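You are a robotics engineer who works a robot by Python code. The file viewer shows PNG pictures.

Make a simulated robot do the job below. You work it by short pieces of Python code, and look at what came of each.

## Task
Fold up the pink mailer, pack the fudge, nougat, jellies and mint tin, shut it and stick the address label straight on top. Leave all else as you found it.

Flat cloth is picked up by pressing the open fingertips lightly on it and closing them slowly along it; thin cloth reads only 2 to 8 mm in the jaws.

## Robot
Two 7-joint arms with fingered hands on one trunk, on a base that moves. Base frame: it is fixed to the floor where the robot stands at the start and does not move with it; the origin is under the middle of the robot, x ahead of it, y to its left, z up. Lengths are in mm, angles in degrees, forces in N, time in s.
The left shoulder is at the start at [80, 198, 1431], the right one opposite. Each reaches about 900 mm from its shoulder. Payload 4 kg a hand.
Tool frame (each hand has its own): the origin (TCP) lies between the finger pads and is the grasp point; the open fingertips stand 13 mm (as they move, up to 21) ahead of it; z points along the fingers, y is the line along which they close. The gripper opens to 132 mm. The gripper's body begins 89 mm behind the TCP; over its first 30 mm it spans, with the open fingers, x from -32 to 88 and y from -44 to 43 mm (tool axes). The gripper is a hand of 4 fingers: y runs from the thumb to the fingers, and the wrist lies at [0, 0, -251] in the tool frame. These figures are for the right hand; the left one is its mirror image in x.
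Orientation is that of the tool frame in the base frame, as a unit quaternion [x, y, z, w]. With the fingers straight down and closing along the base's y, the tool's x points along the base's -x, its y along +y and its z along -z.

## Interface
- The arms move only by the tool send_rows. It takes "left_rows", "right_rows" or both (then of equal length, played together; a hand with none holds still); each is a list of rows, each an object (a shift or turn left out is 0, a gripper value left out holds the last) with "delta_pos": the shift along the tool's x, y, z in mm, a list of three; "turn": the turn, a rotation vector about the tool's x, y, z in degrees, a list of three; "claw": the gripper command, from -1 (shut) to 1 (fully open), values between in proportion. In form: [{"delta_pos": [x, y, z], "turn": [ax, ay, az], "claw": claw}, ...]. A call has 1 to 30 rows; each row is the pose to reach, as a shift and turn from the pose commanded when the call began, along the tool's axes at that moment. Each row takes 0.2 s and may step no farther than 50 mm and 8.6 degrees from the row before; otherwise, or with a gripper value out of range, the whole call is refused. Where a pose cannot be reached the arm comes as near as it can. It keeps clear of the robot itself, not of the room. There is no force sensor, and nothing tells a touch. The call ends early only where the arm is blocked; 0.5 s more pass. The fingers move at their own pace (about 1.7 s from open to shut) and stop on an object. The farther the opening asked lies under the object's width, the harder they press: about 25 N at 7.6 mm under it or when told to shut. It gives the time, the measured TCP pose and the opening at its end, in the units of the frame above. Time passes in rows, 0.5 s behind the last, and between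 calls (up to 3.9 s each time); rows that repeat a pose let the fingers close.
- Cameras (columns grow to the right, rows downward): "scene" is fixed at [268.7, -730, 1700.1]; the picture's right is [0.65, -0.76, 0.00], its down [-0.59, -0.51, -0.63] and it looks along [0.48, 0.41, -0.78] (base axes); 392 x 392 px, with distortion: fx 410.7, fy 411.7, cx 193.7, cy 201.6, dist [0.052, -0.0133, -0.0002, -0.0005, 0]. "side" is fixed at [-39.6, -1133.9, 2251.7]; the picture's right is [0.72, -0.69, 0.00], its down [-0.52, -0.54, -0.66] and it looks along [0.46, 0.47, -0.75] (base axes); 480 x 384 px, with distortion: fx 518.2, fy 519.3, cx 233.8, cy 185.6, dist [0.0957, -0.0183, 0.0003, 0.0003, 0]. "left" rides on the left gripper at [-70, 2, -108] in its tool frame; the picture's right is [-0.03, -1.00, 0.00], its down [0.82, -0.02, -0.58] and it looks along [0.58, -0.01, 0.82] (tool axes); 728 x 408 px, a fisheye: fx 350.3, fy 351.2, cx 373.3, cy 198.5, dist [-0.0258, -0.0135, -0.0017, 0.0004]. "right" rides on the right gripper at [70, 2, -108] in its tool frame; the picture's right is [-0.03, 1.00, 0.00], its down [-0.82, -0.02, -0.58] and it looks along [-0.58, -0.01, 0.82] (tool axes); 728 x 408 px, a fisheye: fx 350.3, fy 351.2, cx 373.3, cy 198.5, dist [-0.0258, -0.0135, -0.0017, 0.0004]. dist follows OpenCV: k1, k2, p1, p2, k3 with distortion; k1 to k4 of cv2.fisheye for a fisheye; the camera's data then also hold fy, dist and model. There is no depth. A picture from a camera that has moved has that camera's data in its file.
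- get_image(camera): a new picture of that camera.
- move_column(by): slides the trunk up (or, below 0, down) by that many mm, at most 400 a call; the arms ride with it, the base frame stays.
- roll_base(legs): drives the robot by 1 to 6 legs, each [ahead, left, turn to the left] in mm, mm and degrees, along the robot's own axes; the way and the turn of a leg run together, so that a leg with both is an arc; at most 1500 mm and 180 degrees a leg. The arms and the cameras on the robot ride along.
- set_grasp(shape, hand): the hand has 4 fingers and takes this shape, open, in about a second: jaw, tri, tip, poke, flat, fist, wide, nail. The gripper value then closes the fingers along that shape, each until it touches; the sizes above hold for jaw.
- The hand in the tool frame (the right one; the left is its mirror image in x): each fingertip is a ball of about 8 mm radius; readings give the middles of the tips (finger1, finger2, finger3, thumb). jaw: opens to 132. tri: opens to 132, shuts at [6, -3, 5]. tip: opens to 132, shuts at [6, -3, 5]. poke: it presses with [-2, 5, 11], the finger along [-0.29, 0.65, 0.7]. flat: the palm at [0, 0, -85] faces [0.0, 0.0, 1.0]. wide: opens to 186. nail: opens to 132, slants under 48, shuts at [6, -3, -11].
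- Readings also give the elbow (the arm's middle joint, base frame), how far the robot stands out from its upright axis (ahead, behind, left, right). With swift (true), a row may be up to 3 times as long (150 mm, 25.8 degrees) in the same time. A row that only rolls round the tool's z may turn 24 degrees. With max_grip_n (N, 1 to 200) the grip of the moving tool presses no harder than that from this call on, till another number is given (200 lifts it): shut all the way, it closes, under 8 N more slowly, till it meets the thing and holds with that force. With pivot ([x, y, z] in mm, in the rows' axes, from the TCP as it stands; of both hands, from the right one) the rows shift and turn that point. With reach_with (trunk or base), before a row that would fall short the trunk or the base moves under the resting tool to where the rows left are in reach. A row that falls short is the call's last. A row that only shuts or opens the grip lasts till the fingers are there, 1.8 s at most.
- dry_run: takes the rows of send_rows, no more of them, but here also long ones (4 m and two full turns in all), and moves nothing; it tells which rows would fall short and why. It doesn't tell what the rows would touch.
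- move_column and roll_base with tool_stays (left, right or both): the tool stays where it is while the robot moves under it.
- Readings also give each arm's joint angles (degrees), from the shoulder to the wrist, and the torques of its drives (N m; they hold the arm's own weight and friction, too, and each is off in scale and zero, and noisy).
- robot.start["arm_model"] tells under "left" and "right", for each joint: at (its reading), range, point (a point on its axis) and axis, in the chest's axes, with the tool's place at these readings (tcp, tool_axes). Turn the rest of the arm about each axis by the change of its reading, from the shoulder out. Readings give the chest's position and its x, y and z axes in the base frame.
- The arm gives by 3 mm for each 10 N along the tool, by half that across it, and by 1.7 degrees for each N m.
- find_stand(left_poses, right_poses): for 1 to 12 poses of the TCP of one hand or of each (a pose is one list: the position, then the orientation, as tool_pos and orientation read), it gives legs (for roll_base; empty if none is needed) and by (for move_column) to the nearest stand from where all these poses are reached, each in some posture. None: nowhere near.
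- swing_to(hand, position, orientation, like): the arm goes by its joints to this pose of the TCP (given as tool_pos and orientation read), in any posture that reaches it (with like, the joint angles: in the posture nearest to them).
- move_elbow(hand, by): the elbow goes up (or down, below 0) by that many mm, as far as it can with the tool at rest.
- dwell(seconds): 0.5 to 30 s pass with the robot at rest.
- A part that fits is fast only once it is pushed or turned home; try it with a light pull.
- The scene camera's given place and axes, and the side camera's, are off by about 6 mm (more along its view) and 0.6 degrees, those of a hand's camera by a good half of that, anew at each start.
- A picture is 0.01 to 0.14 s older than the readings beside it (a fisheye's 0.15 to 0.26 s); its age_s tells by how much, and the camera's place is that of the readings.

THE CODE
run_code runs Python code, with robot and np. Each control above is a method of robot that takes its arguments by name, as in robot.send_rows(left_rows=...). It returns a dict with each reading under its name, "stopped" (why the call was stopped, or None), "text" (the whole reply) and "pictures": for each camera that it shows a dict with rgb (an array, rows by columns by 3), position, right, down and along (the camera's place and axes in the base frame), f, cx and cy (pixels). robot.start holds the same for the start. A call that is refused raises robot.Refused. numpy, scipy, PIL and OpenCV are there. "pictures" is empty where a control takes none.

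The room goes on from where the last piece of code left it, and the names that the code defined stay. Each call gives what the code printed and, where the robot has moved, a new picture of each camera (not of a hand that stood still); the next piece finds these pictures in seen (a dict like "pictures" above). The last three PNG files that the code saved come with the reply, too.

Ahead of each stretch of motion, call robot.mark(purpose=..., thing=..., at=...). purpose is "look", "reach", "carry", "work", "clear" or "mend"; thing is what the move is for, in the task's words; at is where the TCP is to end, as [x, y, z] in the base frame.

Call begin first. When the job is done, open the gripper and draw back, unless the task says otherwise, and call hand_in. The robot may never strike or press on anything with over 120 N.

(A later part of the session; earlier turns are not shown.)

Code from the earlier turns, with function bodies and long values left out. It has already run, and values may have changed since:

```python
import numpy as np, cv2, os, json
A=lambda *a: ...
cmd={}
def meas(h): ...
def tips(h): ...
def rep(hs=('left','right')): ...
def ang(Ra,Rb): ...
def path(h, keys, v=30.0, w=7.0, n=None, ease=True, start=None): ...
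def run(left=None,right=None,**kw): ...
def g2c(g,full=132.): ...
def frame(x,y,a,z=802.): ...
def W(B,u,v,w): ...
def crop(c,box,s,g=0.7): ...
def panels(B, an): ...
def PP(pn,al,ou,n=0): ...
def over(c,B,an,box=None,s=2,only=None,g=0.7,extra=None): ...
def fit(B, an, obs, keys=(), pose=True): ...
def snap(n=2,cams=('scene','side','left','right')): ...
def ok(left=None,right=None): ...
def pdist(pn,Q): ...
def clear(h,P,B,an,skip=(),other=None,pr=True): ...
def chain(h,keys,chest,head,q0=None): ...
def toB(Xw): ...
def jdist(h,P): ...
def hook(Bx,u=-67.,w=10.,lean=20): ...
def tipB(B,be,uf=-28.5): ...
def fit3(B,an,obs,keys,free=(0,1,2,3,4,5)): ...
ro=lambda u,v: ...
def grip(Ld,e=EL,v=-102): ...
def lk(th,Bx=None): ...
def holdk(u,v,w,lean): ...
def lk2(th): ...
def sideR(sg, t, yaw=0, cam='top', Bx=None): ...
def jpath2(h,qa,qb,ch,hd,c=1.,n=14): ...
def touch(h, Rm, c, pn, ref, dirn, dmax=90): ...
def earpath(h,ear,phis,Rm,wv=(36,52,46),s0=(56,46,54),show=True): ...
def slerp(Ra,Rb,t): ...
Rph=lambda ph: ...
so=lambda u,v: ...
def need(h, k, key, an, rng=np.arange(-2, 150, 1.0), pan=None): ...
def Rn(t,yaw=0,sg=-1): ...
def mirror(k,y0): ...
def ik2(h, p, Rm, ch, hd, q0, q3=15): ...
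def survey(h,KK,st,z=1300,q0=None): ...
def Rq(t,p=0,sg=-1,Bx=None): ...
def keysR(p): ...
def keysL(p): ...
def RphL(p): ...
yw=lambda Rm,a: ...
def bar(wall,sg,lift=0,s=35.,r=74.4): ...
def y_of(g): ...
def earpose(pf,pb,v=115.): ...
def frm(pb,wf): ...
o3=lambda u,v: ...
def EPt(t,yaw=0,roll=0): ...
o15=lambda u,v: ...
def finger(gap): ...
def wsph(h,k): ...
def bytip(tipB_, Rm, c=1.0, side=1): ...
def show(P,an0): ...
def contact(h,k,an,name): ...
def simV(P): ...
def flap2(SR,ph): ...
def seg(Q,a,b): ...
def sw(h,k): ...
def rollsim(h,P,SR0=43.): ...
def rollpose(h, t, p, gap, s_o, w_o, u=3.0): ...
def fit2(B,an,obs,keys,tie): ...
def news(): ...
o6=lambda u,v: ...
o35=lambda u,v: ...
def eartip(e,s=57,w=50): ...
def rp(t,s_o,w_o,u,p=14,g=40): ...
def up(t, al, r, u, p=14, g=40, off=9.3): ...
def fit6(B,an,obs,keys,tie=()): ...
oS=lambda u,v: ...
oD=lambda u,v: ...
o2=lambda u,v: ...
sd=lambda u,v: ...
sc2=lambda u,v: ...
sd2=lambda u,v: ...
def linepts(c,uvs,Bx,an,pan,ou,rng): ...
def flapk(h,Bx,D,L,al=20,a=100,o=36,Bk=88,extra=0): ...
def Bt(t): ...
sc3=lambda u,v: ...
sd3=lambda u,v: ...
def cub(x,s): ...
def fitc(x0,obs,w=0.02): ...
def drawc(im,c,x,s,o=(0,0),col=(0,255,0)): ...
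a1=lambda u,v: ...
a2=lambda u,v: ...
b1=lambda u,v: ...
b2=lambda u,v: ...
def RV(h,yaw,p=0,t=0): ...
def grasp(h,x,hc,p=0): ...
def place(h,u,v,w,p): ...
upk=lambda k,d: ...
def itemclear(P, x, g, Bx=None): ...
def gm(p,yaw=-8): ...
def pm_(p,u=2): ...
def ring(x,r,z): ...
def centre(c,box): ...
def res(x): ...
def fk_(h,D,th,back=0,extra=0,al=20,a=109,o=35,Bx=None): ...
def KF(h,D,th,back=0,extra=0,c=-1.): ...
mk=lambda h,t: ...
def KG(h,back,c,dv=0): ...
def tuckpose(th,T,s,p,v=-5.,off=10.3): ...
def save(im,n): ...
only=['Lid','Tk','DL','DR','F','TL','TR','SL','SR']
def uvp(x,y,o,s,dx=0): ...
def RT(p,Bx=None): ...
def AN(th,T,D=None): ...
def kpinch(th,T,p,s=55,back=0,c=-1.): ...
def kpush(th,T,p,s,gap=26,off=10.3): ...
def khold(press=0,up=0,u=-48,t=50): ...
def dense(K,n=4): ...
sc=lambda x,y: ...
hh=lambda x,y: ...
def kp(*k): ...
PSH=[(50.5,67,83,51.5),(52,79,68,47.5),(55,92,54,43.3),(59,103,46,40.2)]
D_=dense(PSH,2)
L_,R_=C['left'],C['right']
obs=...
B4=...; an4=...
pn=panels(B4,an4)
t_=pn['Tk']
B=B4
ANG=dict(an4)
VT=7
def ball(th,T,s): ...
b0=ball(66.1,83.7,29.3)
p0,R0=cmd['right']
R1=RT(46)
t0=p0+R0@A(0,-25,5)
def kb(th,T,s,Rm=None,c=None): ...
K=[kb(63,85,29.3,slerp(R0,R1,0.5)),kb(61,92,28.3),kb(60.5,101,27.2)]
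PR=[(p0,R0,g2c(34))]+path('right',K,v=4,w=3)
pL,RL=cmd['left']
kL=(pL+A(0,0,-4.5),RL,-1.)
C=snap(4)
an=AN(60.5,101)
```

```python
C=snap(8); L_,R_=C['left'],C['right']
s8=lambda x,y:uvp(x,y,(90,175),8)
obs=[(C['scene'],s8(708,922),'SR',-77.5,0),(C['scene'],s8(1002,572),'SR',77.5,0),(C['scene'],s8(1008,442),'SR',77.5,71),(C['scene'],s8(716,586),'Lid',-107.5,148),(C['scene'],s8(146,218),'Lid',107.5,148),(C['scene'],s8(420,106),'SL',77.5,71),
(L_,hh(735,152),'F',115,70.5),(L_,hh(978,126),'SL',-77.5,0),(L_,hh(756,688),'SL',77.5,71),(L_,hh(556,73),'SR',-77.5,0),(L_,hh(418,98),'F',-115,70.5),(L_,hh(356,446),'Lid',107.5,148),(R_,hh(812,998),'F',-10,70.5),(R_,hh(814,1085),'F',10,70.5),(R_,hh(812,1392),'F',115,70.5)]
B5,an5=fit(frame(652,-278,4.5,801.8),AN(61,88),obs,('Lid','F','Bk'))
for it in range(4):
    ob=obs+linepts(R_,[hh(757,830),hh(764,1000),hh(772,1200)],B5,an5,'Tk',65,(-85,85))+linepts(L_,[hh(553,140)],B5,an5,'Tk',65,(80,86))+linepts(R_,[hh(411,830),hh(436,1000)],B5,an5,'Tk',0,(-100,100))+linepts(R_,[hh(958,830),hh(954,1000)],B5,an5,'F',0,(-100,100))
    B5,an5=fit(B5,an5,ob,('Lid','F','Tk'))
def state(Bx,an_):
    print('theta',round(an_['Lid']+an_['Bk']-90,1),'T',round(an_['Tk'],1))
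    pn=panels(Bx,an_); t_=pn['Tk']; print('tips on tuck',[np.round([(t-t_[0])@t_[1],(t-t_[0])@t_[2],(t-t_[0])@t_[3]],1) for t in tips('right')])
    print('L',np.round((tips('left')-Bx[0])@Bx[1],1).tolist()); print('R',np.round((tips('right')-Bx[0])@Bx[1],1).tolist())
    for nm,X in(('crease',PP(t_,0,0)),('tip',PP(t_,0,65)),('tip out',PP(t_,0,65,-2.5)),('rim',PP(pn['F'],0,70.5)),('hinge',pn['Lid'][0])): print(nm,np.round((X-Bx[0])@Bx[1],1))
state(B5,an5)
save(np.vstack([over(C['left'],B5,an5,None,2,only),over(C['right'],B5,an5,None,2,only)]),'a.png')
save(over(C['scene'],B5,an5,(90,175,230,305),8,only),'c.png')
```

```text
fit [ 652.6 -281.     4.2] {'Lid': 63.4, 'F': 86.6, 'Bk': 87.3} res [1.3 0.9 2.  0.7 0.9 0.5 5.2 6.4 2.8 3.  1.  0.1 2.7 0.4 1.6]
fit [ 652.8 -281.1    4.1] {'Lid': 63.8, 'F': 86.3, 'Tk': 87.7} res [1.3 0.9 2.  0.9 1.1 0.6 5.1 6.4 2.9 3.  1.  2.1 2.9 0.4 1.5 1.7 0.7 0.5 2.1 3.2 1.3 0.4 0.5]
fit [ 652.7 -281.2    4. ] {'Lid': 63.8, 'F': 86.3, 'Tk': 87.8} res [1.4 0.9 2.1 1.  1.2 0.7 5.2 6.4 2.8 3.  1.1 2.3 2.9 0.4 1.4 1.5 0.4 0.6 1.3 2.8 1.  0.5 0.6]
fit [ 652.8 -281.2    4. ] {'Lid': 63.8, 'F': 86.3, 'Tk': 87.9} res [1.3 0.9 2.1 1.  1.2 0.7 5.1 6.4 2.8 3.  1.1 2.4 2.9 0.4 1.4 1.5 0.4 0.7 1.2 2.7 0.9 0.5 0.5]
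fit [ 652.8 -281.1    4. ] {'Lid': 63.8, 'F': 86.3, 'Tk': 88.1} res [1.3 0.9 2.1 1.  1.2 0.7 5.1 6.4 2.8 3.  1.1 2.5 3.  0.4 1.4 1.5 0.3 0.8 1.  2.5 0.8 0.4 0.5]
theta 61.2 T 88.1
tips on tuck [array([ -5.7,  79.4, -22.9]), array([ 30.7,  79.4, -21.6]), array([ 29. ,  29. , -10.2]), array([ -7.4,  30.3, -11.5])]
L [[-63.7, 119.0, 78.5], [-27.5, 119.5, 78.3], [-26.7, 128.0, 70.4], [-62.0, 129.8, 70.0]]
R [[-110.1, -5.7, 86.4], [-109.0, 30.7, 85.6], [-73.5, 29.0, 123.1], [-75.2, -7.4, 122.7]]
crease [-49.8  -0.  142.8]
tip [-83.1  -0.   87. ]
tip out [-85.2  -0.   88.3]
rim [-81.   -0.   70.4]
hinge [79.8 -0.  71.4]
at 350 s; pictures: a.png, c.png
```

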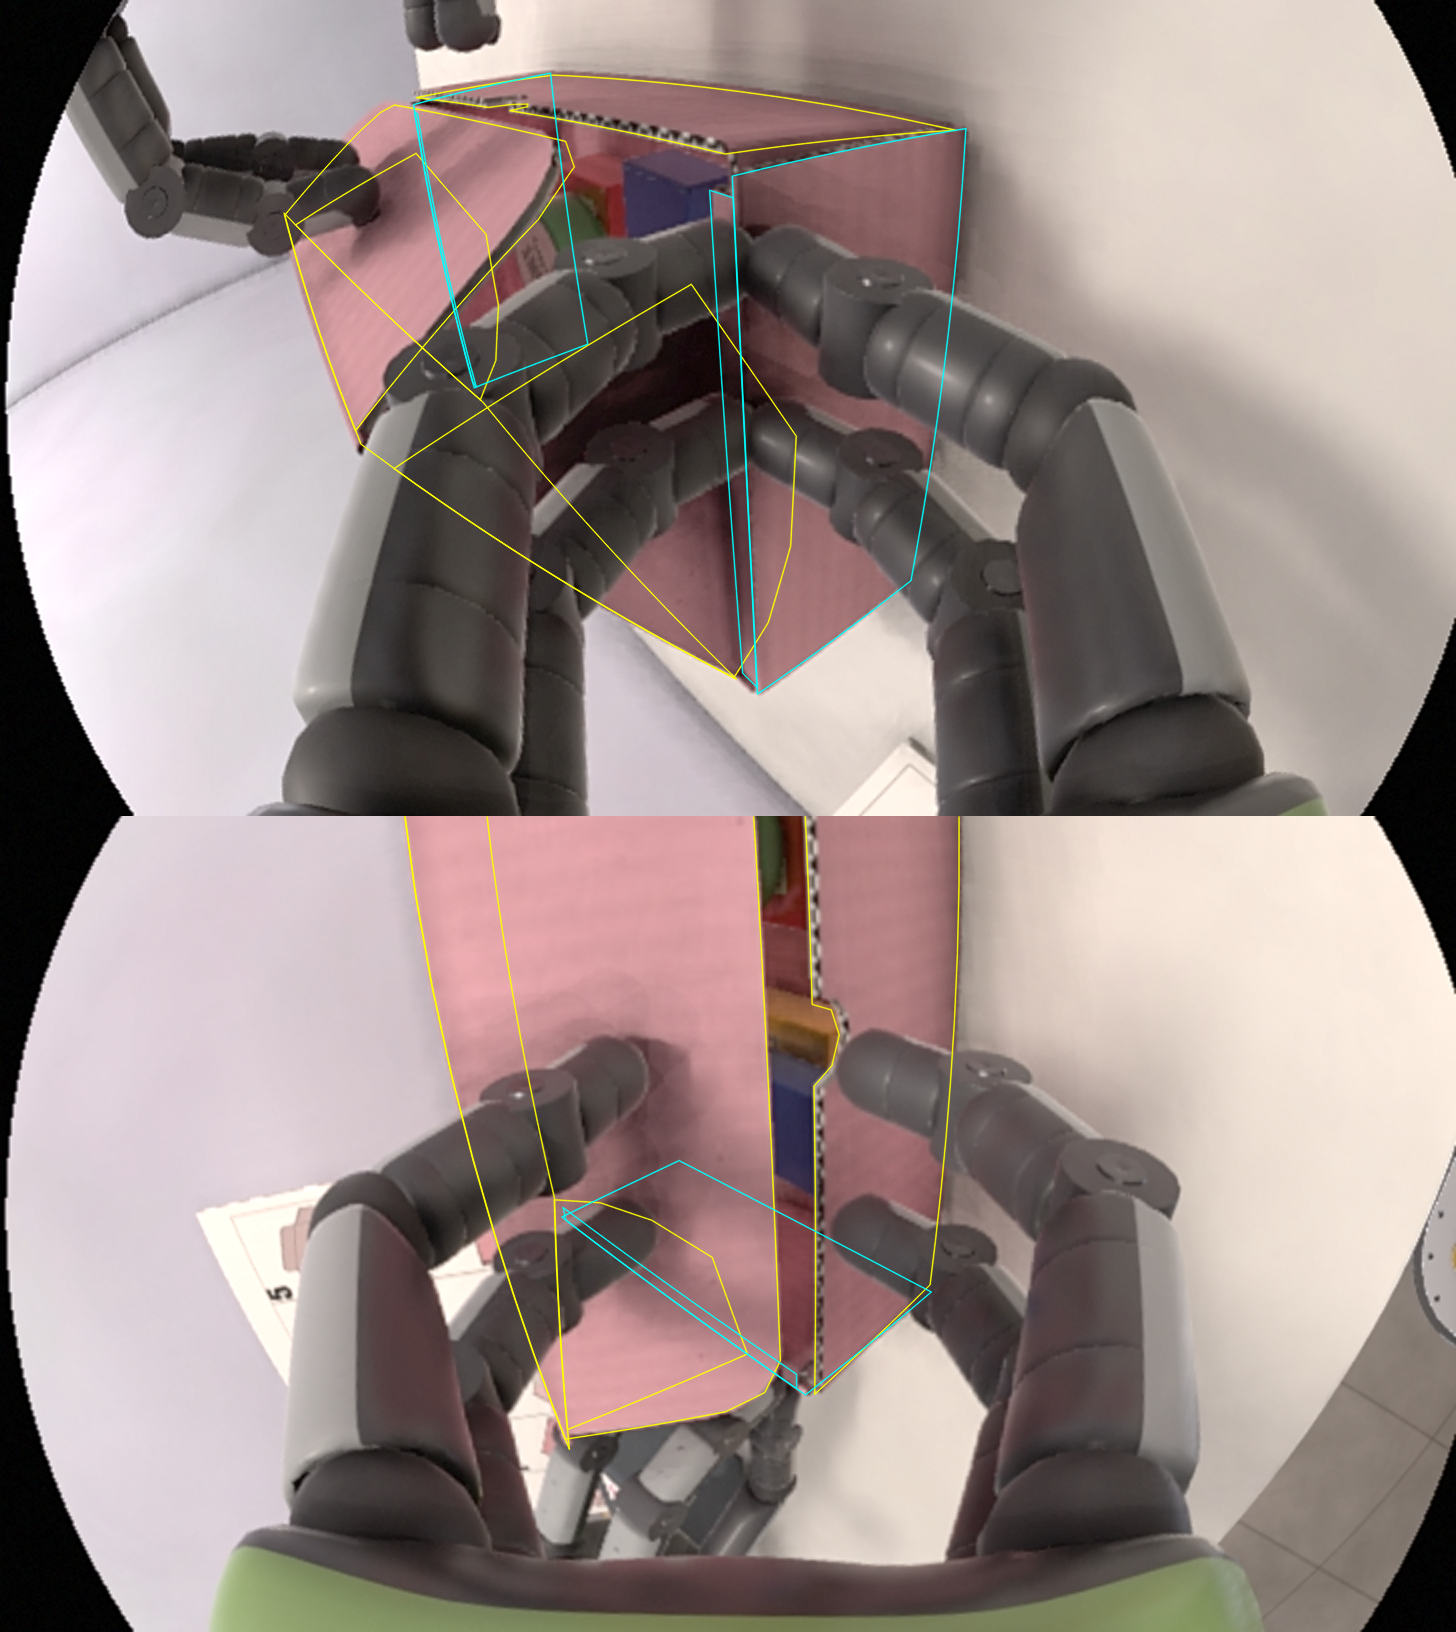

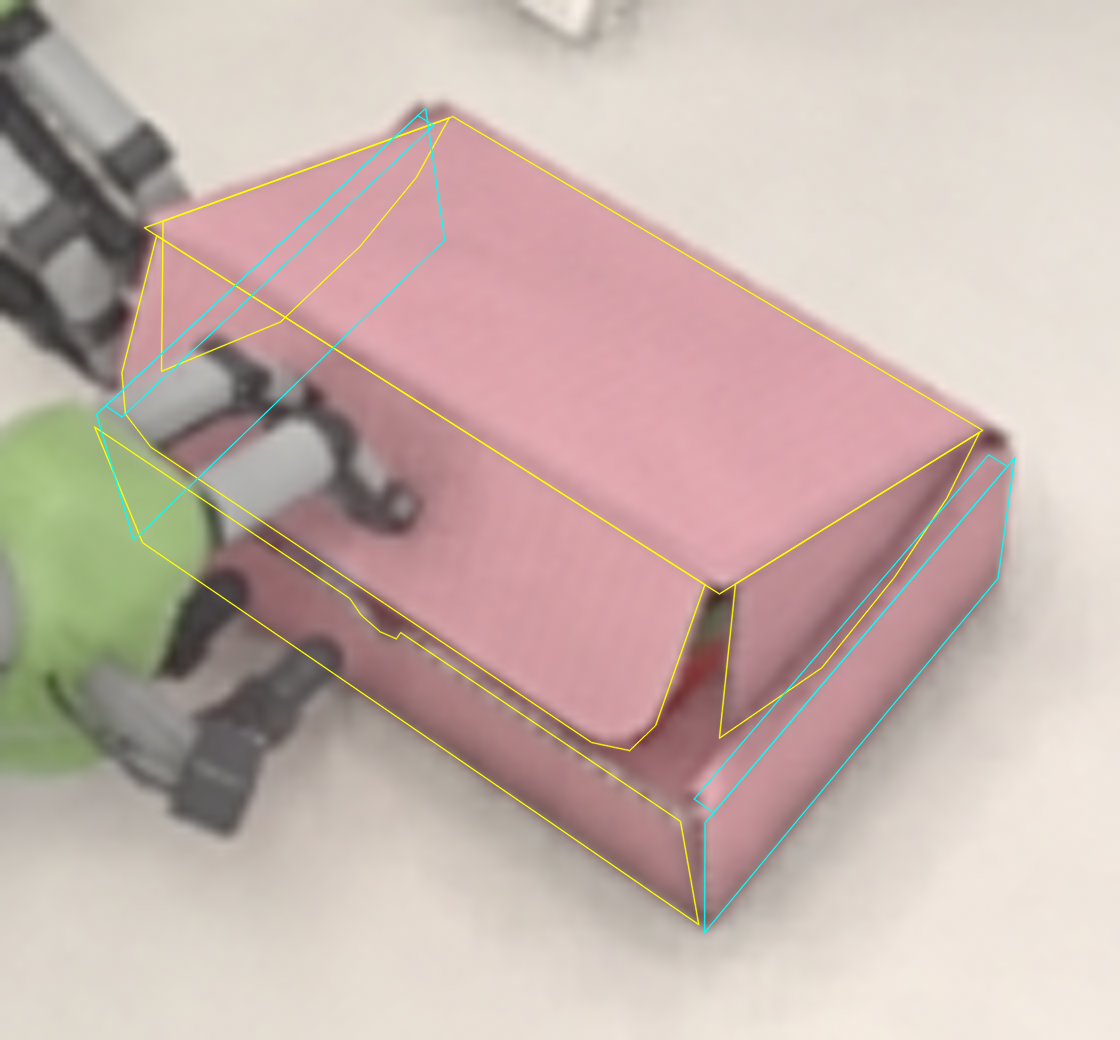

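```python
B=B5; ANG=dict(an5)
tl,tr=A(-18.3,-25.2,5.5),A(18.1,-24.8,5.7)
def Rtk(th,T,phi,tau,beta):
    e1,e2,e3=panels(B,AN(th,T))['Tk'][1:4]; f,t,b=np.radians([phi,tau,beta])
    x=np.cos(t)*(-np.cos(f)*e1+np.sin(f)*e2)+np.sin(t)*e3; y0=np.sin(f)*e1+np.cos(f)*e2; z0=np.cross(x,y0)
    y=np.cos(b)*y0-np.sin(b)*z0; return np.c_[x,y,np.cross(x,y)]
pm,Rmm=meas('right'); TL0=pm+Rmm@tl; bias=cmd['right'][0]+cmd['right'][1]@tl-TL0; print('bias',bias, ang(Rmm,Rtk(61.2,88,2,-2,13)))
c34=g2c(34)
KA=[(TL0-Rm@tl,Rm,c34) for Rm in (Rtk(61.2,88,18,-4.5,17),Rtk(61.2,88,35,-3.5,21),Rtk(61.2,88,36,0,22))]
TR0=KA[-1][0]+KA[-1][1]@tr; t_=panels(B,AN(61.2,88))['Tk']; q=[(TR0-t_[0])@e for e in t_[1:4]]; print('right tip on tuck',np.round(q,1))
def kr(th,T,s,beta,tau=5,v=None):
    Rm=Rtk(th,T,36,tau,beta); return (PP(panels(B,AN(th,T))['Tk'],q[0] if v is None else v,s,q[2])-Rm@tr,Rm,c34)
SB=[(61.2,94,q[1],26,4),(61.5,103,q[1]-1,32,6)]
SC=[(66,102,q[1]-1.5,34,6),(70,99,q[1]-2,35,6)]
KB=[kr(*k) for k in SB]; KC=[kr(*k) for k in SC]
for k,s in zip(KA+KB+KC,[(61.2,88)]*3+SB+SC):
    an_=AN(*s[:2]); pn=panels(B,an_); Q,r_=wsph('right',k); m=((Q-k[0])@k[1])[:,1]>0
    print(s[:2],'Rtip',np.round(toB(k[0]+k[1]@tr),1),'Ltip off',round((k[0]+k[1]@tl-pn['Tk'][0])@pn['Tk'][3],1),clear('right',[k],B,an_,skip=('Tk',),other=[(*meas('left'),-1.)],pr=False),'lower',round((pdist(pn['F'],Q[m])-r_[m]).min(),1),'tip',np.round(toB(PP(pn['Tk'],0,65,-2.5)),1)[[0,2]],np.round(k[1][:,2],2))
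print([np.round(x[0]).astype(int).tolist() for x in chain('right',[k[:2] for k in KA+KB+KC],None,None)])
```

```text
bias [ 3.7  2.9 -1.9] 0.8563390884561778
right tip on tuck [ -0.2  50.7 -10.2]
(61.2, 88) Rtip [-81.8  -5.4 114.5] Ltip off -10.2 ['Lid:21'] lower 25.6 tip [-85.3  88.2] [ 0.7  0.1 -0.8]
(61.2, 88) Rtip [-86.2  -0.5 106. ] Ltip off -10.2 ['Lid:21'] lower 30.5 tip [-85.3  88.2] [ 0.6  0.2 -0.8]
(61.2, 88) Rtip [-84.6  -0.2 104.4] Ltip off -10.2 ['Lid:22'] lower 30.4 tip [-85.3  88.2] [ 0.6  0.3 -0.7]
(61.2, 94) Rtip [-80.4  -0.2 101. ] Ltip off -12.7 ['Lid:23'] lower 25.2 tip [-79.4  84.8] [ 0.7  0.4 -0.7]
(61.5, 103) Rtip [-73.3  -0.2  96.9] Ltip off -14.0 ['F:17'] lower 17.1 tip [-70.   80.1] [ 0.7  0.4 -0.6]
(66, 102) Rtip [-75.6  -0.2  85.6] Ltip off -13.9 ['F:10'] lower 19.5 tip [-71.3  68.6] [ 0.7  0.5 -0.6]
(70, 99) Rtip [-78.5  -0.2  76.2] Ltip off -13.9 ['F:3'] lower 21.6 tip [-74.1  58.7] [ 0.7  0.5 -0.6]
[[-23, -31, 45, 83, 5, -68, -122], [-17, -32, 46, 83, 19, -67, -118], [-14, -32, 45, 84, 25, -64, -125], [-10, -32, 41, 85, 34, -57, -141], [-5, -30, 36, 84, 45, -51, -160], [-5, -29, 33, 84, 49, -48, -167], [-4, -28, 31, 83, 51, -47, -170]]
at 350 s; pictures: none, as the robot has not moved
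```

```python
KA=[(TL0-Rm@tl,Rm,c34) for Rm in (Rtk(61.2,88,18,-4,14),Rtk(61.2,88,35,-3,15),Rtk(61.2,88,36,0,15))]
SB=[(61.2,94,q[1],18,4),(61.5,103,q[1]-1,24,5)]
SC=[(66,102,q[1]-1.5,25,5),(70,99,q[1]-2,25,5)]
KB=[kr(*k) for k in SB]; KC=[kr(*k) for k in SC]
for k,s in zip(KA+KB+KC,[(61.2,88)]*3+SB+SC):
    an_=AN(*s[:2]); pn=panels(B,an_); Q,r_=wsph('right',k); m=((Q-k[0])@k[1])[:,1]>0
    print(s[:2],clear('right',[k],B,an_,skip=('Tk',),other=[(*meas('left'),-1.)],pr=False),'lower',round((pdist(pn['F'],Q[m])-r_[m]).min(),1),round((pdist(pn['Tk'],Q[m])-r_[m]).min(),1))
print([np.round(x[0]).astype(int).tolist() for x in chain('right',[k[:2] for k in KA+KB+KC],None,None)])
bs=bias-A(0.7,0,0)
K=[(k[0]+(bias if i<3 else bs),k[1],k[2]) for i,k in enumerate(KA+KB)]
PR=path('right',K,v=6,w=5.5); o=ok(None,PR); print(len(PR),o)
if o.startswith('every'):
    robot.mark(purpose='mend',thing='pink mailer tuck flap',at=[float(x) for x in K[-1][0]])
    print(run(None,PR)); news(); rep()
    C=snap(4); an=AN(61.5,103)
    save(np.vstack([over(C['left'],B,an,None,2,only),over(C['right'],B,an,None,2,only)]),'a.png')
    save(over(C['scene'],B,an,(90,175,230,305),8,only),'c.png')
```

```text
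(61.2, 88) ['Lid:22'] lower 23.0 14.4
(61.2, 88) ['Lid:22'] lower 25.3 13.4
(61.2, 88) ['Lid:22'] lower 25.3 13.3
(61.2, 94) ['F:20'] lower 19.7 18.3
(61.5, 103) ['F:12'] lower 12.1 23.6
(66, 102) ['F:10'] lower 12.0 24.3
(70, 99) ['F:2'] lower 14.6 24.3
[[-24, -32, 43, 84, 1, -63, -121], [-21, -33, 43, 85, 8, -59, -113], [-19, -33, 42, 85, 12, -54, -119], [-14, -33, 37, 86, 20, -43, -136], [-10, -30, 32, 86, 33, -36, -156], [-10, -29, 27, 85, 38, -30, -165], [-10, -28, 25, 84, 41, -27, -170]]
12 every row is in reach
True
[]
left p [ 599.1 -154.7  878.2] err [ 3.6 -0.5  9.9] rot err [-0.5 -0.3  0.1] gap 0.0 wide q [  5.4  13.3  39.6  21.7  81.2 -98.8 -76. ] tq [1.01, 6.68, 3.13, 0.62, -1.7, -0.57, -0.02]
   tips(tool) [[-18.3, 9.5, 7.3], [17.8, 6.9, 6.5], [17.9, -4.7, 5.0], [-17.4, -4.0, 4.4]]
right p [ 560.2 -261.4  895.1] err [-2.7 -2.   0.2] rot err [-0.  -0.2 -0.1] gap 34.2 jaw q [ -10.9  -31.5   32.8   85.    32.6  -34.9 -155.7] tq [1.27, 4.53, 7.8, 7.28, 0.3, 0.88, -0.11]
   tips(tool) [[18.0, 25.6, 5.3], [-18.4, 26.5, 5.4], [-18.3, -25.0, 5.6], [17.9, -24.4, 4.9]]
clock 352.6 base [35.5, -204.2, 0.3] chest [33.8, -202.5, 1389.9]
at 353 s; pictures: scene, right, side, a.png, c.png
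```

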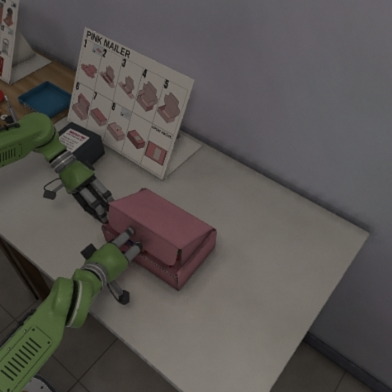

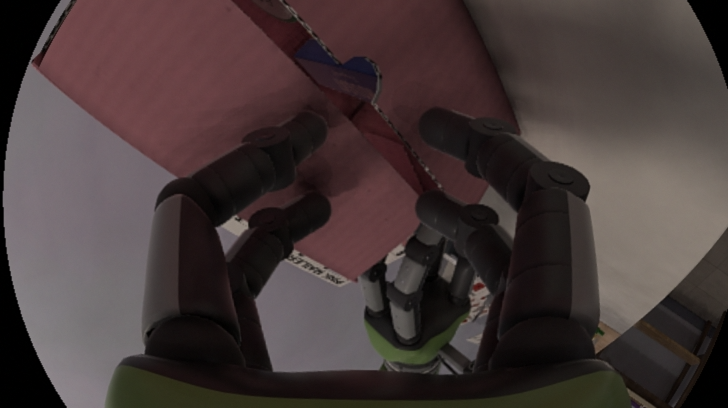

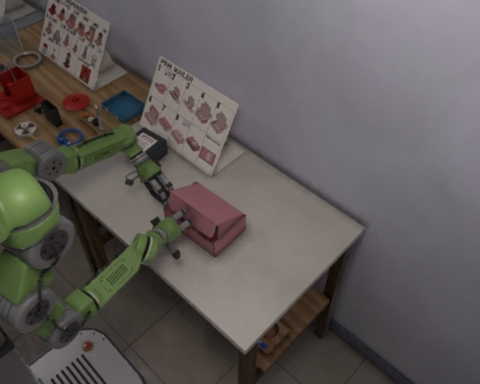

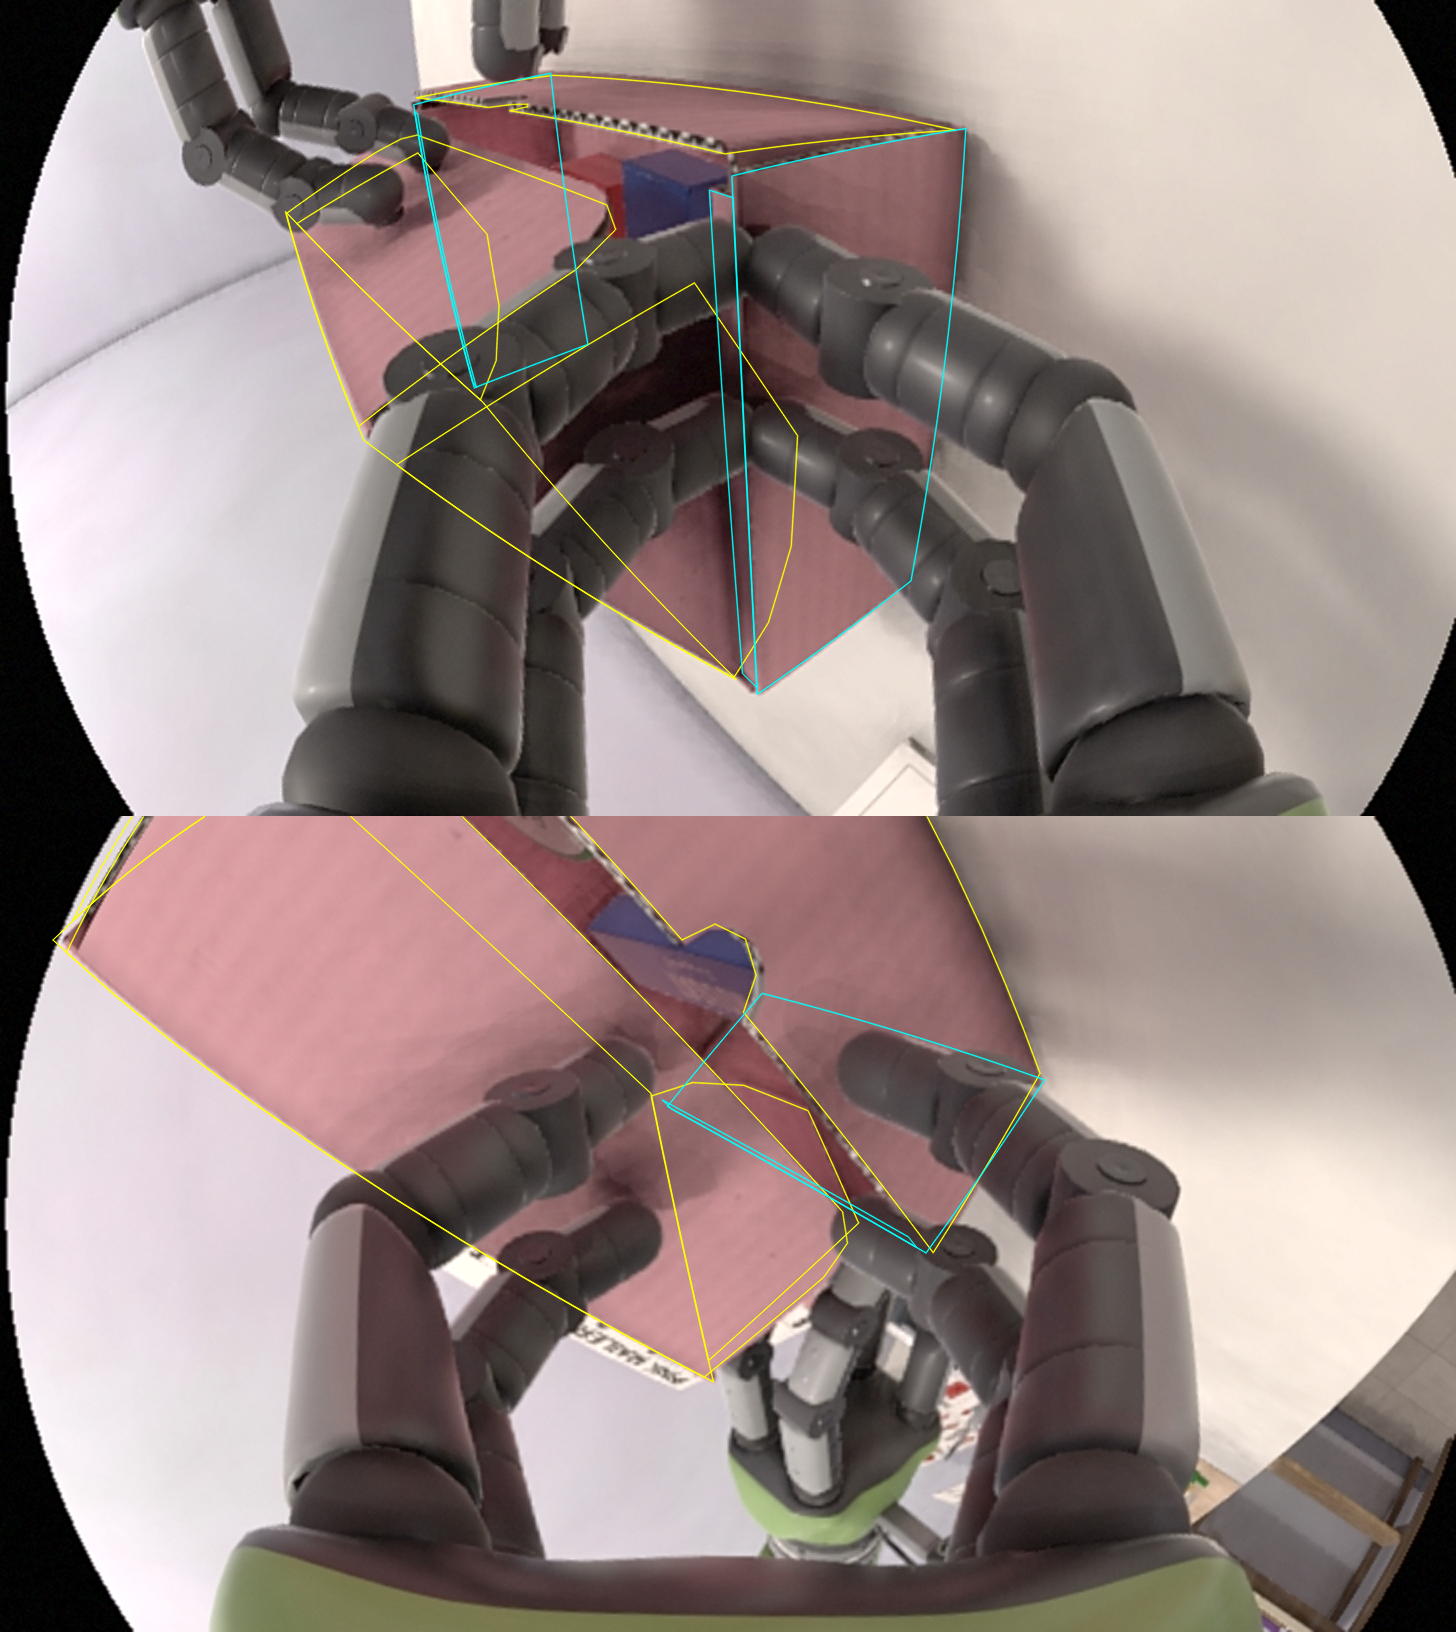

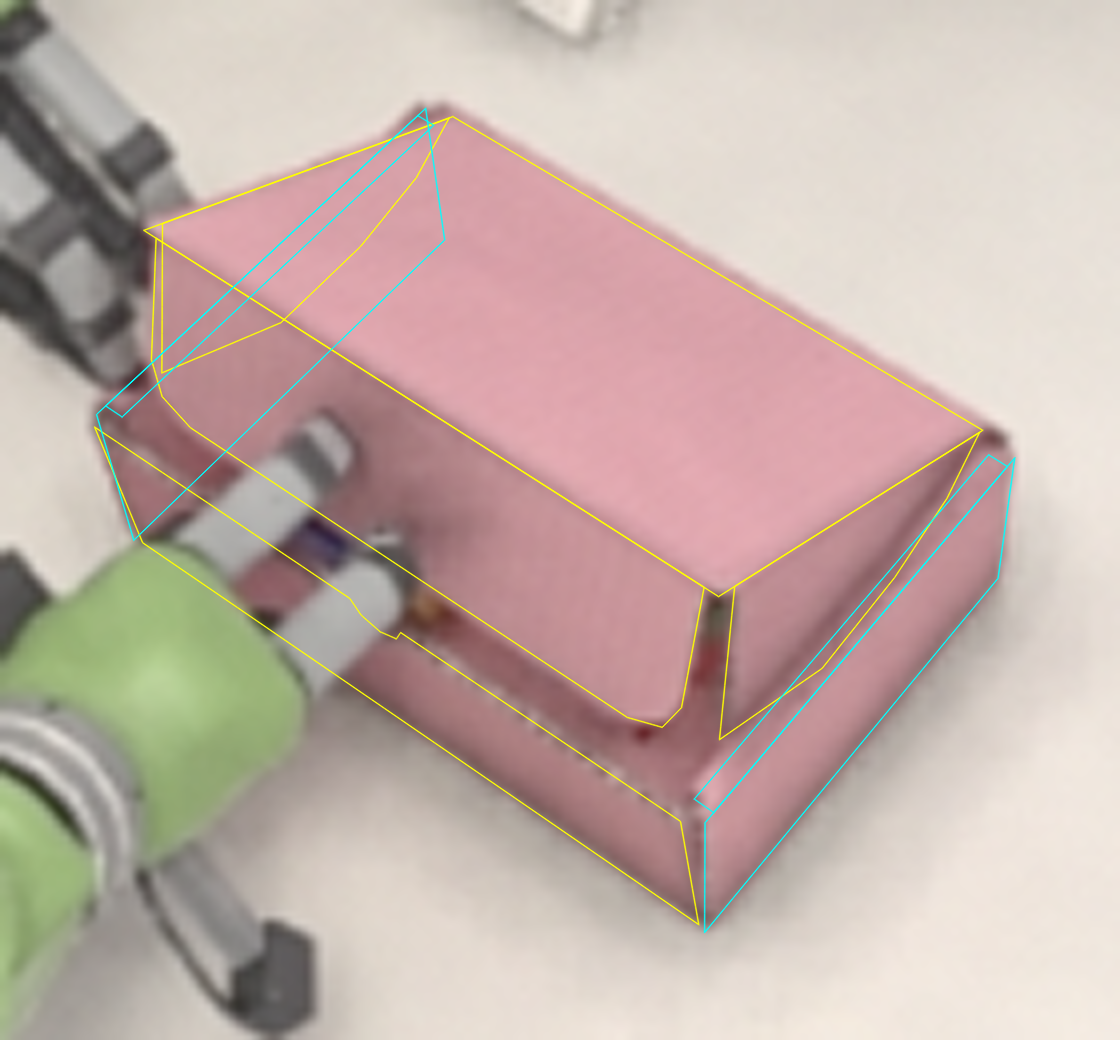

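```python
Rn=cmd['right'][1]; pm,Rmm=meas('right'); bias=cmd['right'][0]+Rn@tr-(pm+Rmm@tr)
t_=panels(B,AN(61.5,103))['Tk']; q=[(pm+Rmm@tr-t_[0])@e for e in t_[1:4]]; print(np.round(q,1),bias)
def kt(th,T,s): return (PP(panels(B,AN(th,T))['Tk'],-0.3,s,q[2])-Rn@tr+bias,Rn,c34)
SC=[(64,103,q[1]-.3),(67.5,101.5,q[1]-.6),(71,99,q[1]-.8)]
K=[kt(*k) for k in SC]
for k,s in zip(K,SC):
    an_=AN(*s[:2]); k_=(k[0]-bias,k[1],k[2]); print(s[:2],np.round(toB(k_[0]+Rn@tr),1),clear('right',[k_],B,an_,skip=('Tk',),other=[(*meas('left'),-1.)],pr=False),np.round(toB(PP(panels(B,an_)['Tk'],0,65,-2.5)),1)[[0,2]])
PR=path('right',K,v=5); o=ok(None,PR); print(len(PR),o)
if o.startswith('every'):
    robot.mark(purpose='work',thing='pink mailer tuck flap',at=[float(x) for x in K[-1][0]])
    print(run(None,PR)); news(); rep()
    C=snap(4); an=AN(71,99)
    save(np.vstack([over(C['left'],B,an,None,2,only),over(C['right'],B,an,None,2,only)]),'a.png')
    save(over(C['scene'],B,an,(90,175,230,305),8,only),'c.png')
```

```text
[ 0.7 51.2 -9.4] [ 2.7  2.  -0.3]
(64, 103) [-73.8  -0.3  88.9] ['F:12'] [-70.2  73.5]
(67.5, 101.5) [-75.8  -0.3  80.2] ['F:6'] [-71.8  64.7]
(71, 99) [-78.1  -0.3  71.7] ['F:0'] [-73.8  56. ]
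6 every row is in reach
True
[]
left p [ 599.1 -154.7  878.2] err [ 3.6 -0.5  9.9] rot err [-0.5 -0.3  0.1] gap 0.0 wide q [  5.4  13.2  39.6  21.7  81.3 -98.9 -76. ] tq [0.7, 6.49, 3.16, 0.55, -1.62, -0.51, -0.03]
   tips(tool) [[-18.3, 9.5, 7.3], [17.8, 6.9, 6.5], [17.9, -4.7, 5.0], [-17.4, -4.0, 4.4]]
right p [ 556.6 -261.8  872.6] err [-1.2 -1.   1.3] rot err [ 0.1 -0.2  0. ] gap 34.2 jaw q [ -11.2  -29.9   29.7   82.7   34.5  -30.7 -160. ] tq [0.63, 4.1, 7.36, 7.42, 0.39, 0.69, -0.13]
   tips(tool) [[18.0, 25.6, 5.3], [-18.4, 26.5, 5.4], [-18.7, -23.7, 5.6], [18.4, -24.8, 5.5]]
clock 354.3 base [35.5, -204.3, 0.3] chest [33.5, -202.9, 1390.8]
at 354 s; pictures: scene, right, side, a.png, c.png
```

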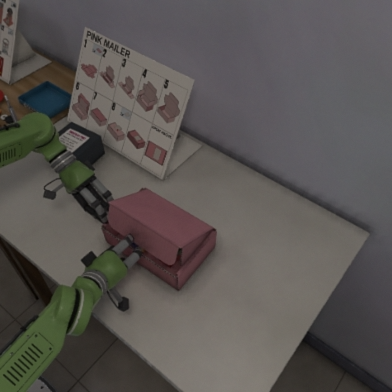

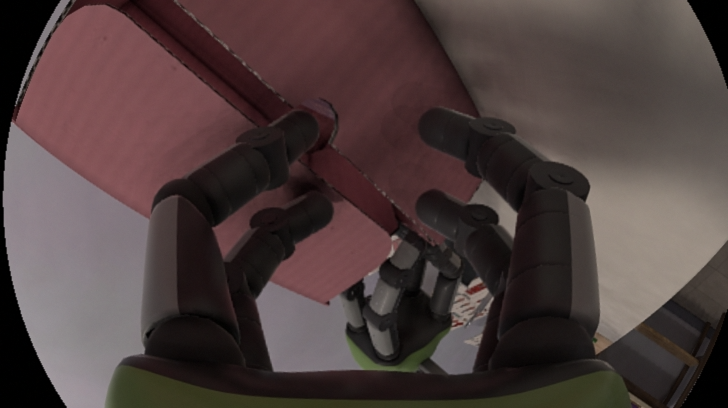

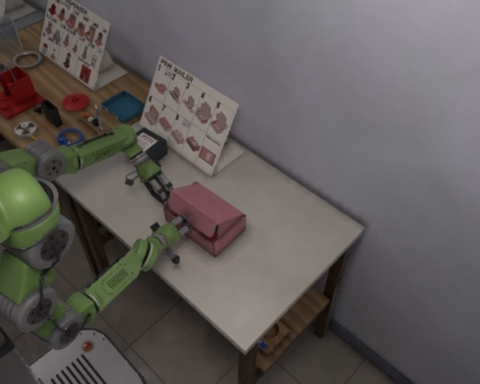

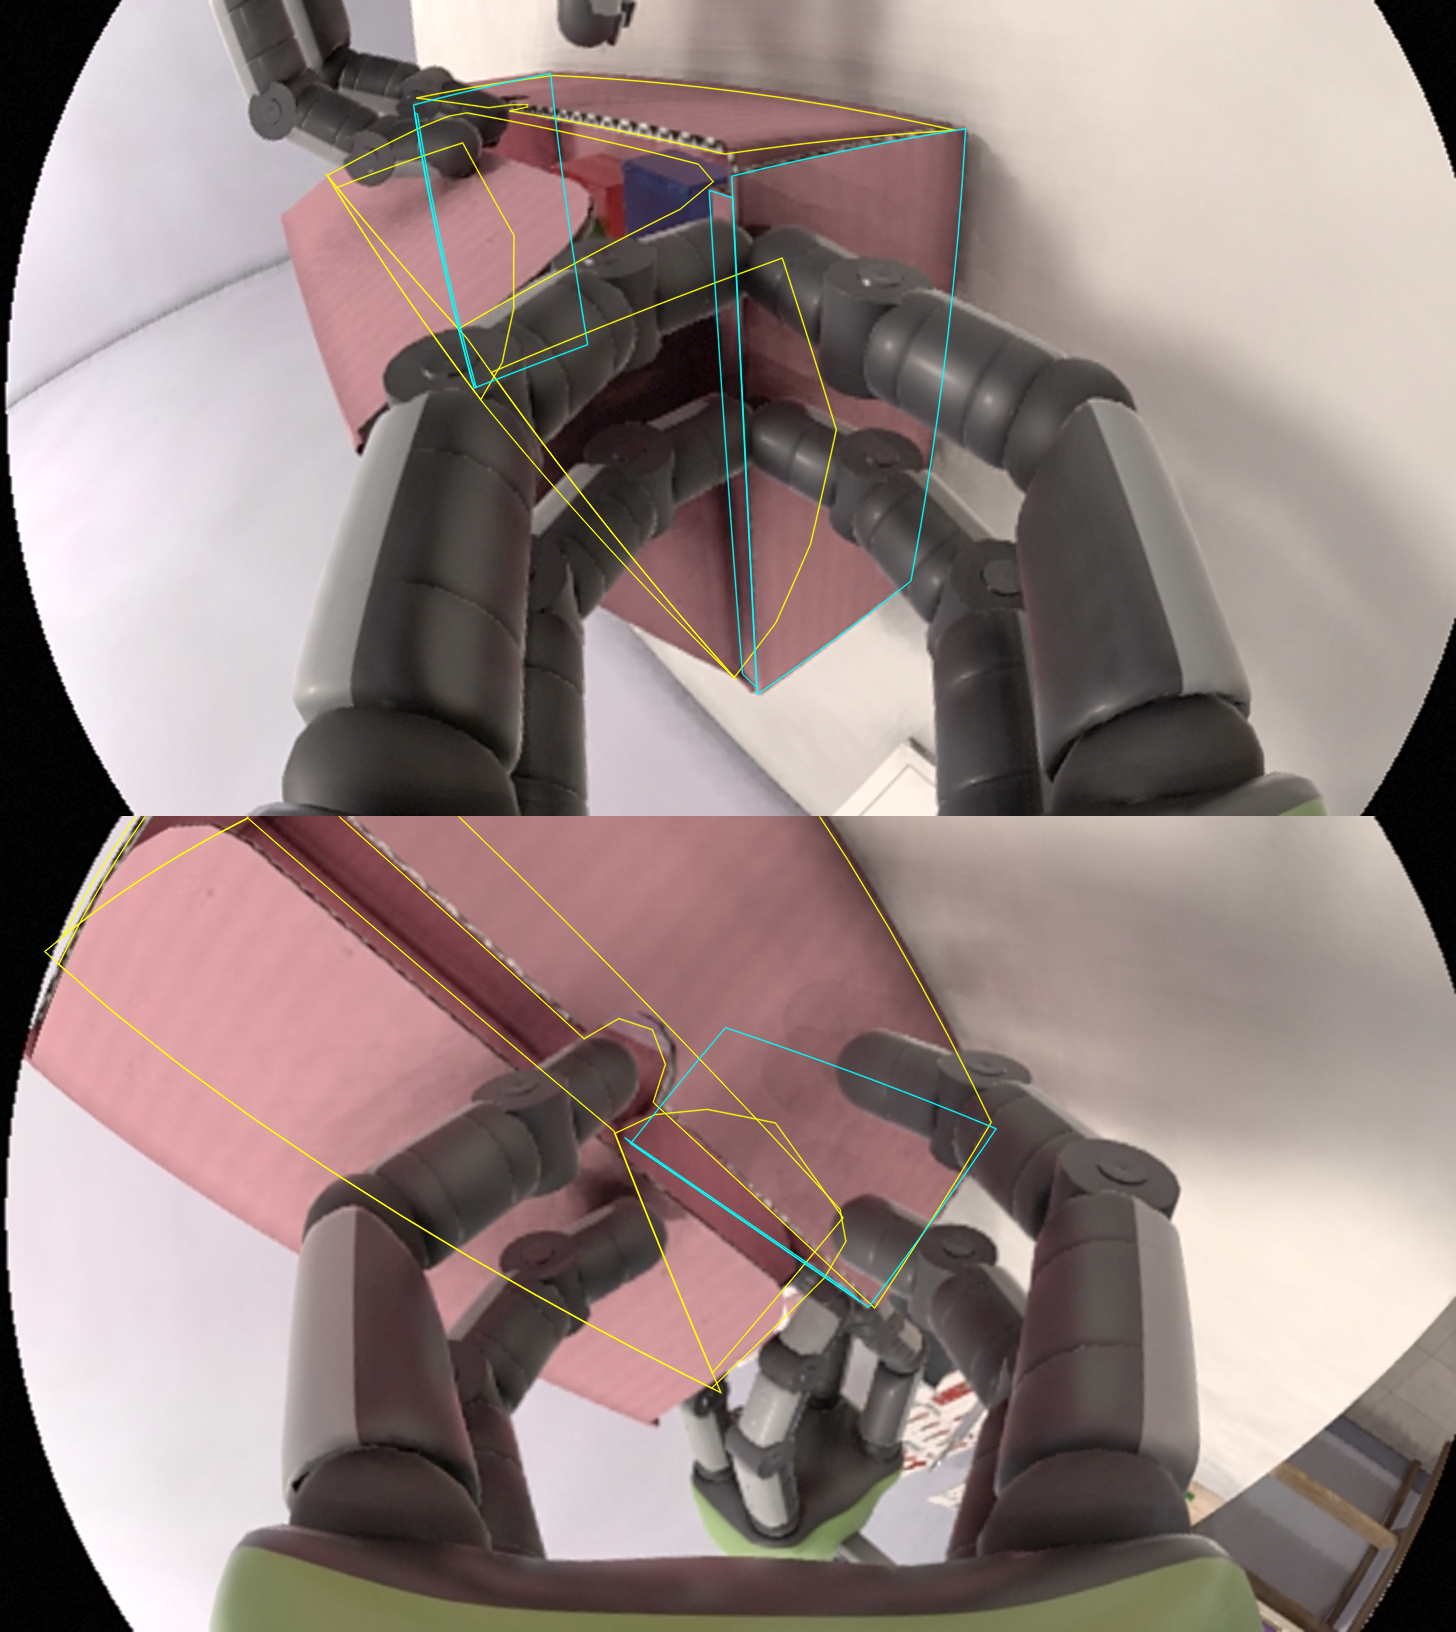

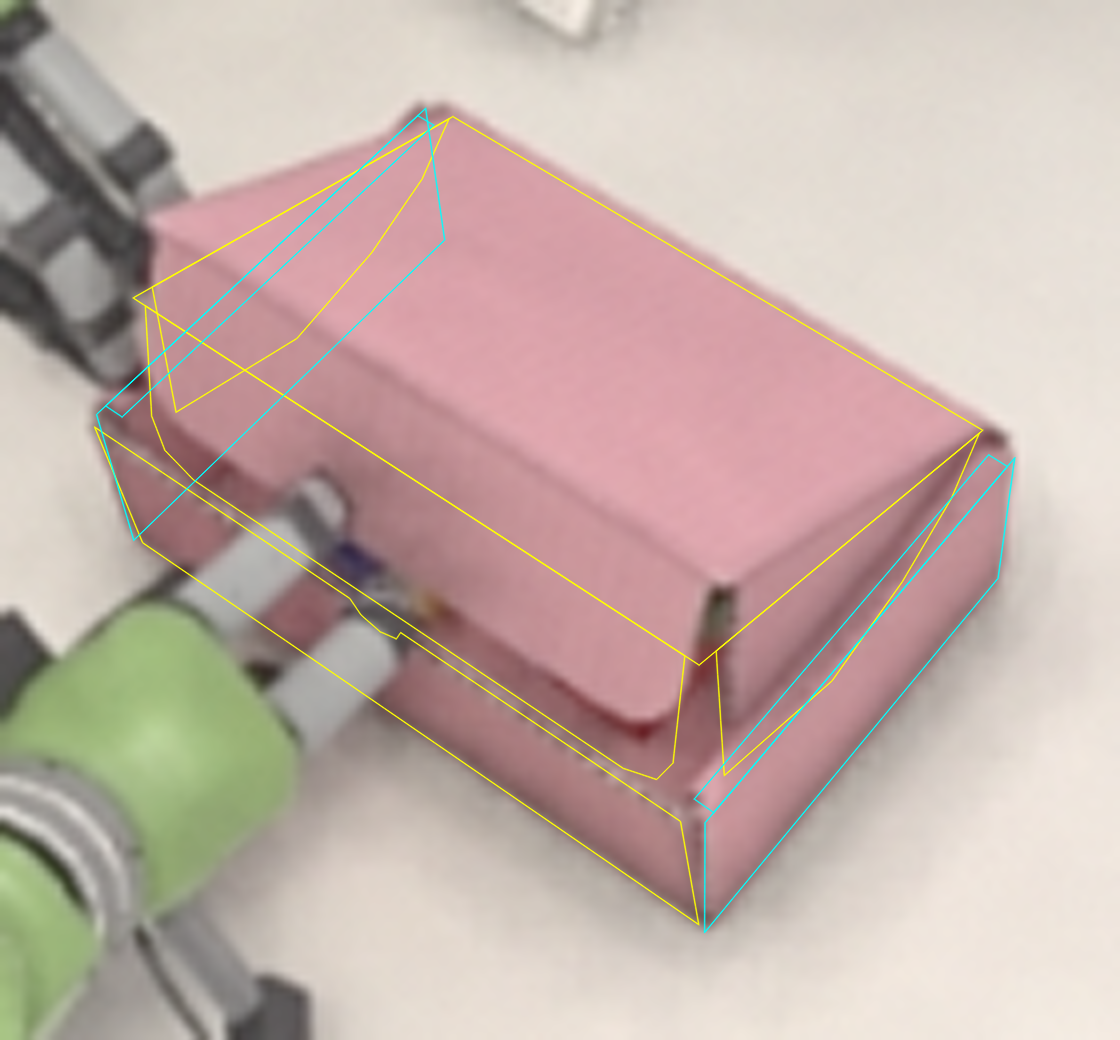

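```python
pm,Rmm=meas('right'); bias=cmd['right'][0]-pm; A0=pm+Rmm@tl
t_=panels(B,AN(60.5,100))['Tk']; print('A on tuck',np.round([(A0-t_[0])@e for e in t_[1:4]],1),np.round(toB(A0),1))
def tipT(side,gap,x=0): return A(x,side*(8+gap/2),5)
def kA(T,s,Rm,gap,v,off=10.3): return (PP(panels(B,AN(60.5,T))['Tk'],v,s,-off)-Rm@tipT(-1,gap,-18),Rm,g2c(gap))
VT=45.; GP=52.
def kLow(u,w,p,gap=GP): Rm=RT(p); return (W(B,u,VT,w)-Rm@tipT(1,gap),Rm,g2c(gap))
K=[kA(88,53,slerp(Rmm,RT(48),0.4),34,31),kA(74,52,slerp(Rmm,RT(45),0.8),34,34),kA(60,52,RT(41),34,38),kA(48,50,RT(38),38,43,off=13),kLow(-140,128,35,46),kLow(-121,149,33)]
PR=path('right',K,v=13,w=6.5)
# expected tuck angle along the way: it follows the finger, rests at 50..60
for rest in(48,60):
    o=[]
    for k in PR:
        a=k[0]+k[1]@tipT(-1,(k[2]+1)*66,-18); Ts=np.arange(rest,104,1.)
        d=[(a-(pn:=panels(B,AN(60.5,T))['Tk'])[0])@pn[3] for T in Ts]; T=Ts[np.argmax(np.array(d)<=-10.2)]
        an_=AN(60.5,T); Q,r_=wsph('right',k); m=((Q-k[0])@k[1])[:,1]>0
        o.append('%d:%s/%d'%(T,clear('right',[k],B,an_,skip=('Tk',),other=[(*meas('left'),-1.)],pr=False)[0],(pdist(panels(B,an_)['Tk'],Q[m])-r_[m]).min()))
    print(rest,' '.join(o))
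print(len(PR),[np.round(x[0]).astype(int).tolist() for x in chain('right',[k[:2] for k in K],None,None)])
```

```text
A on tuck [29.6 55.3 -6.9] [-73.9  29.6  94.5]
48 48:F:2/45 99:F:3/31 92:F:9/29 86:F:17/29 81:F:24/29 75:F:33/28 66:F:44/27 54:Lid:44/27 48:Lid:42/26 48:Lid:39/22 48:Lid:36/20 48:Lid:34/17 48:Lid:33/15 48:Lid:34/16 48:Lid:34/16
60 60:F:2/36 99:F:3/31 92:F:9/29 86:F:17/29 81:F:24/29 75:F:33/28 66:F:44/27 60:Lid:44/27 60:Lid:42/28 60:Lid:39/28 60:Lid:36/28 60:Lid:34/28 60:Lid:33/28 60:Lid:34/29 60:Lid:34/30
15 [[-16, -33, 34, 87, 14, -40, -146], [-22, -34, 38, 89, 3, -57, -139], [-25, -33, 43, 89, 5, -72, -136], [-25, -33, 47, 89, 9, -80, -135], [-28, -30, 51, 86, 13, -89, -130], [-26, -25, 54, 82, 17, -96, -131]]
at 354 s; pictures: none, as the robot has not moved
```

```python
PR=[(p+bias*(1-i/len(PR))*0,Rm,c) for i,(p,Rm,c) in enumerate(PR)]
# claw: one step, once the fingers have left the tuck
PR=[(p,Rm,c34 if i<9 else g2c(GP)) for i,(p,Rm,c) in enumerate(PR)]
o=ok(None,PR); print(o)
if o.startswith('every'):
    robot.mark(purpose='mend',thing='pink mailer lid',at=[float(x) for x in K[-1][0]])
    print(run(None,PR)); news(); rep()
    C=snap(4); an=AN(60.5,55)
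    save(np.vstack([over(C['left'],B,an,None,2,only),over(C['right'],B,an,None,2,only)]),'a.png')
    save(over(C['scene'],B,an,(90,165,230,305),8,only),'c.png')
```

```text
every row is in reach
True
[]
left p [ 599.2 -154.6  878. ] err [ 3.7 -0.4  9.7] rot err [-0.5 -0.4  0. ] gap 0.0 wide q [  5.4  13.2  39.7  21.7  81.3 -99.  -76. ] tq [0.99, 6.31, 3.04, 0.7, -1.8, -0.27, 0.02]
   tips(tool) [[-18.3, 9.5, 7.3], [17.8, 6.9, 6.5], [17.9, -4.7, 5.0], [-17.4, -4.0, 4.4]]
right p [ 552.4 -245.5  972.7] err [-2.2 -2.6 -0.8] rot err [ 0.  -0.2 -0. ] gap 51.7 jaw q [ -25.9  -27.    56.    81.4   16.5  -95.  -130.4] tq [0.55, 7.15, 10.64, 7.57, 0.04, 0.3, -0.08]
   tips(tool) [[17.8, 33.8, 5.4], [-17.7, 33.6, 5.0], [-17.9, -32.9, 5.8], [17.0, -33.7, 4.7]]
clock 358.5 base [35.5, -204.2, 0.3] chest [35.9, -203.0, 1391.3]
at 359 s; pictures: scene, right, side, a.png, c.png
```

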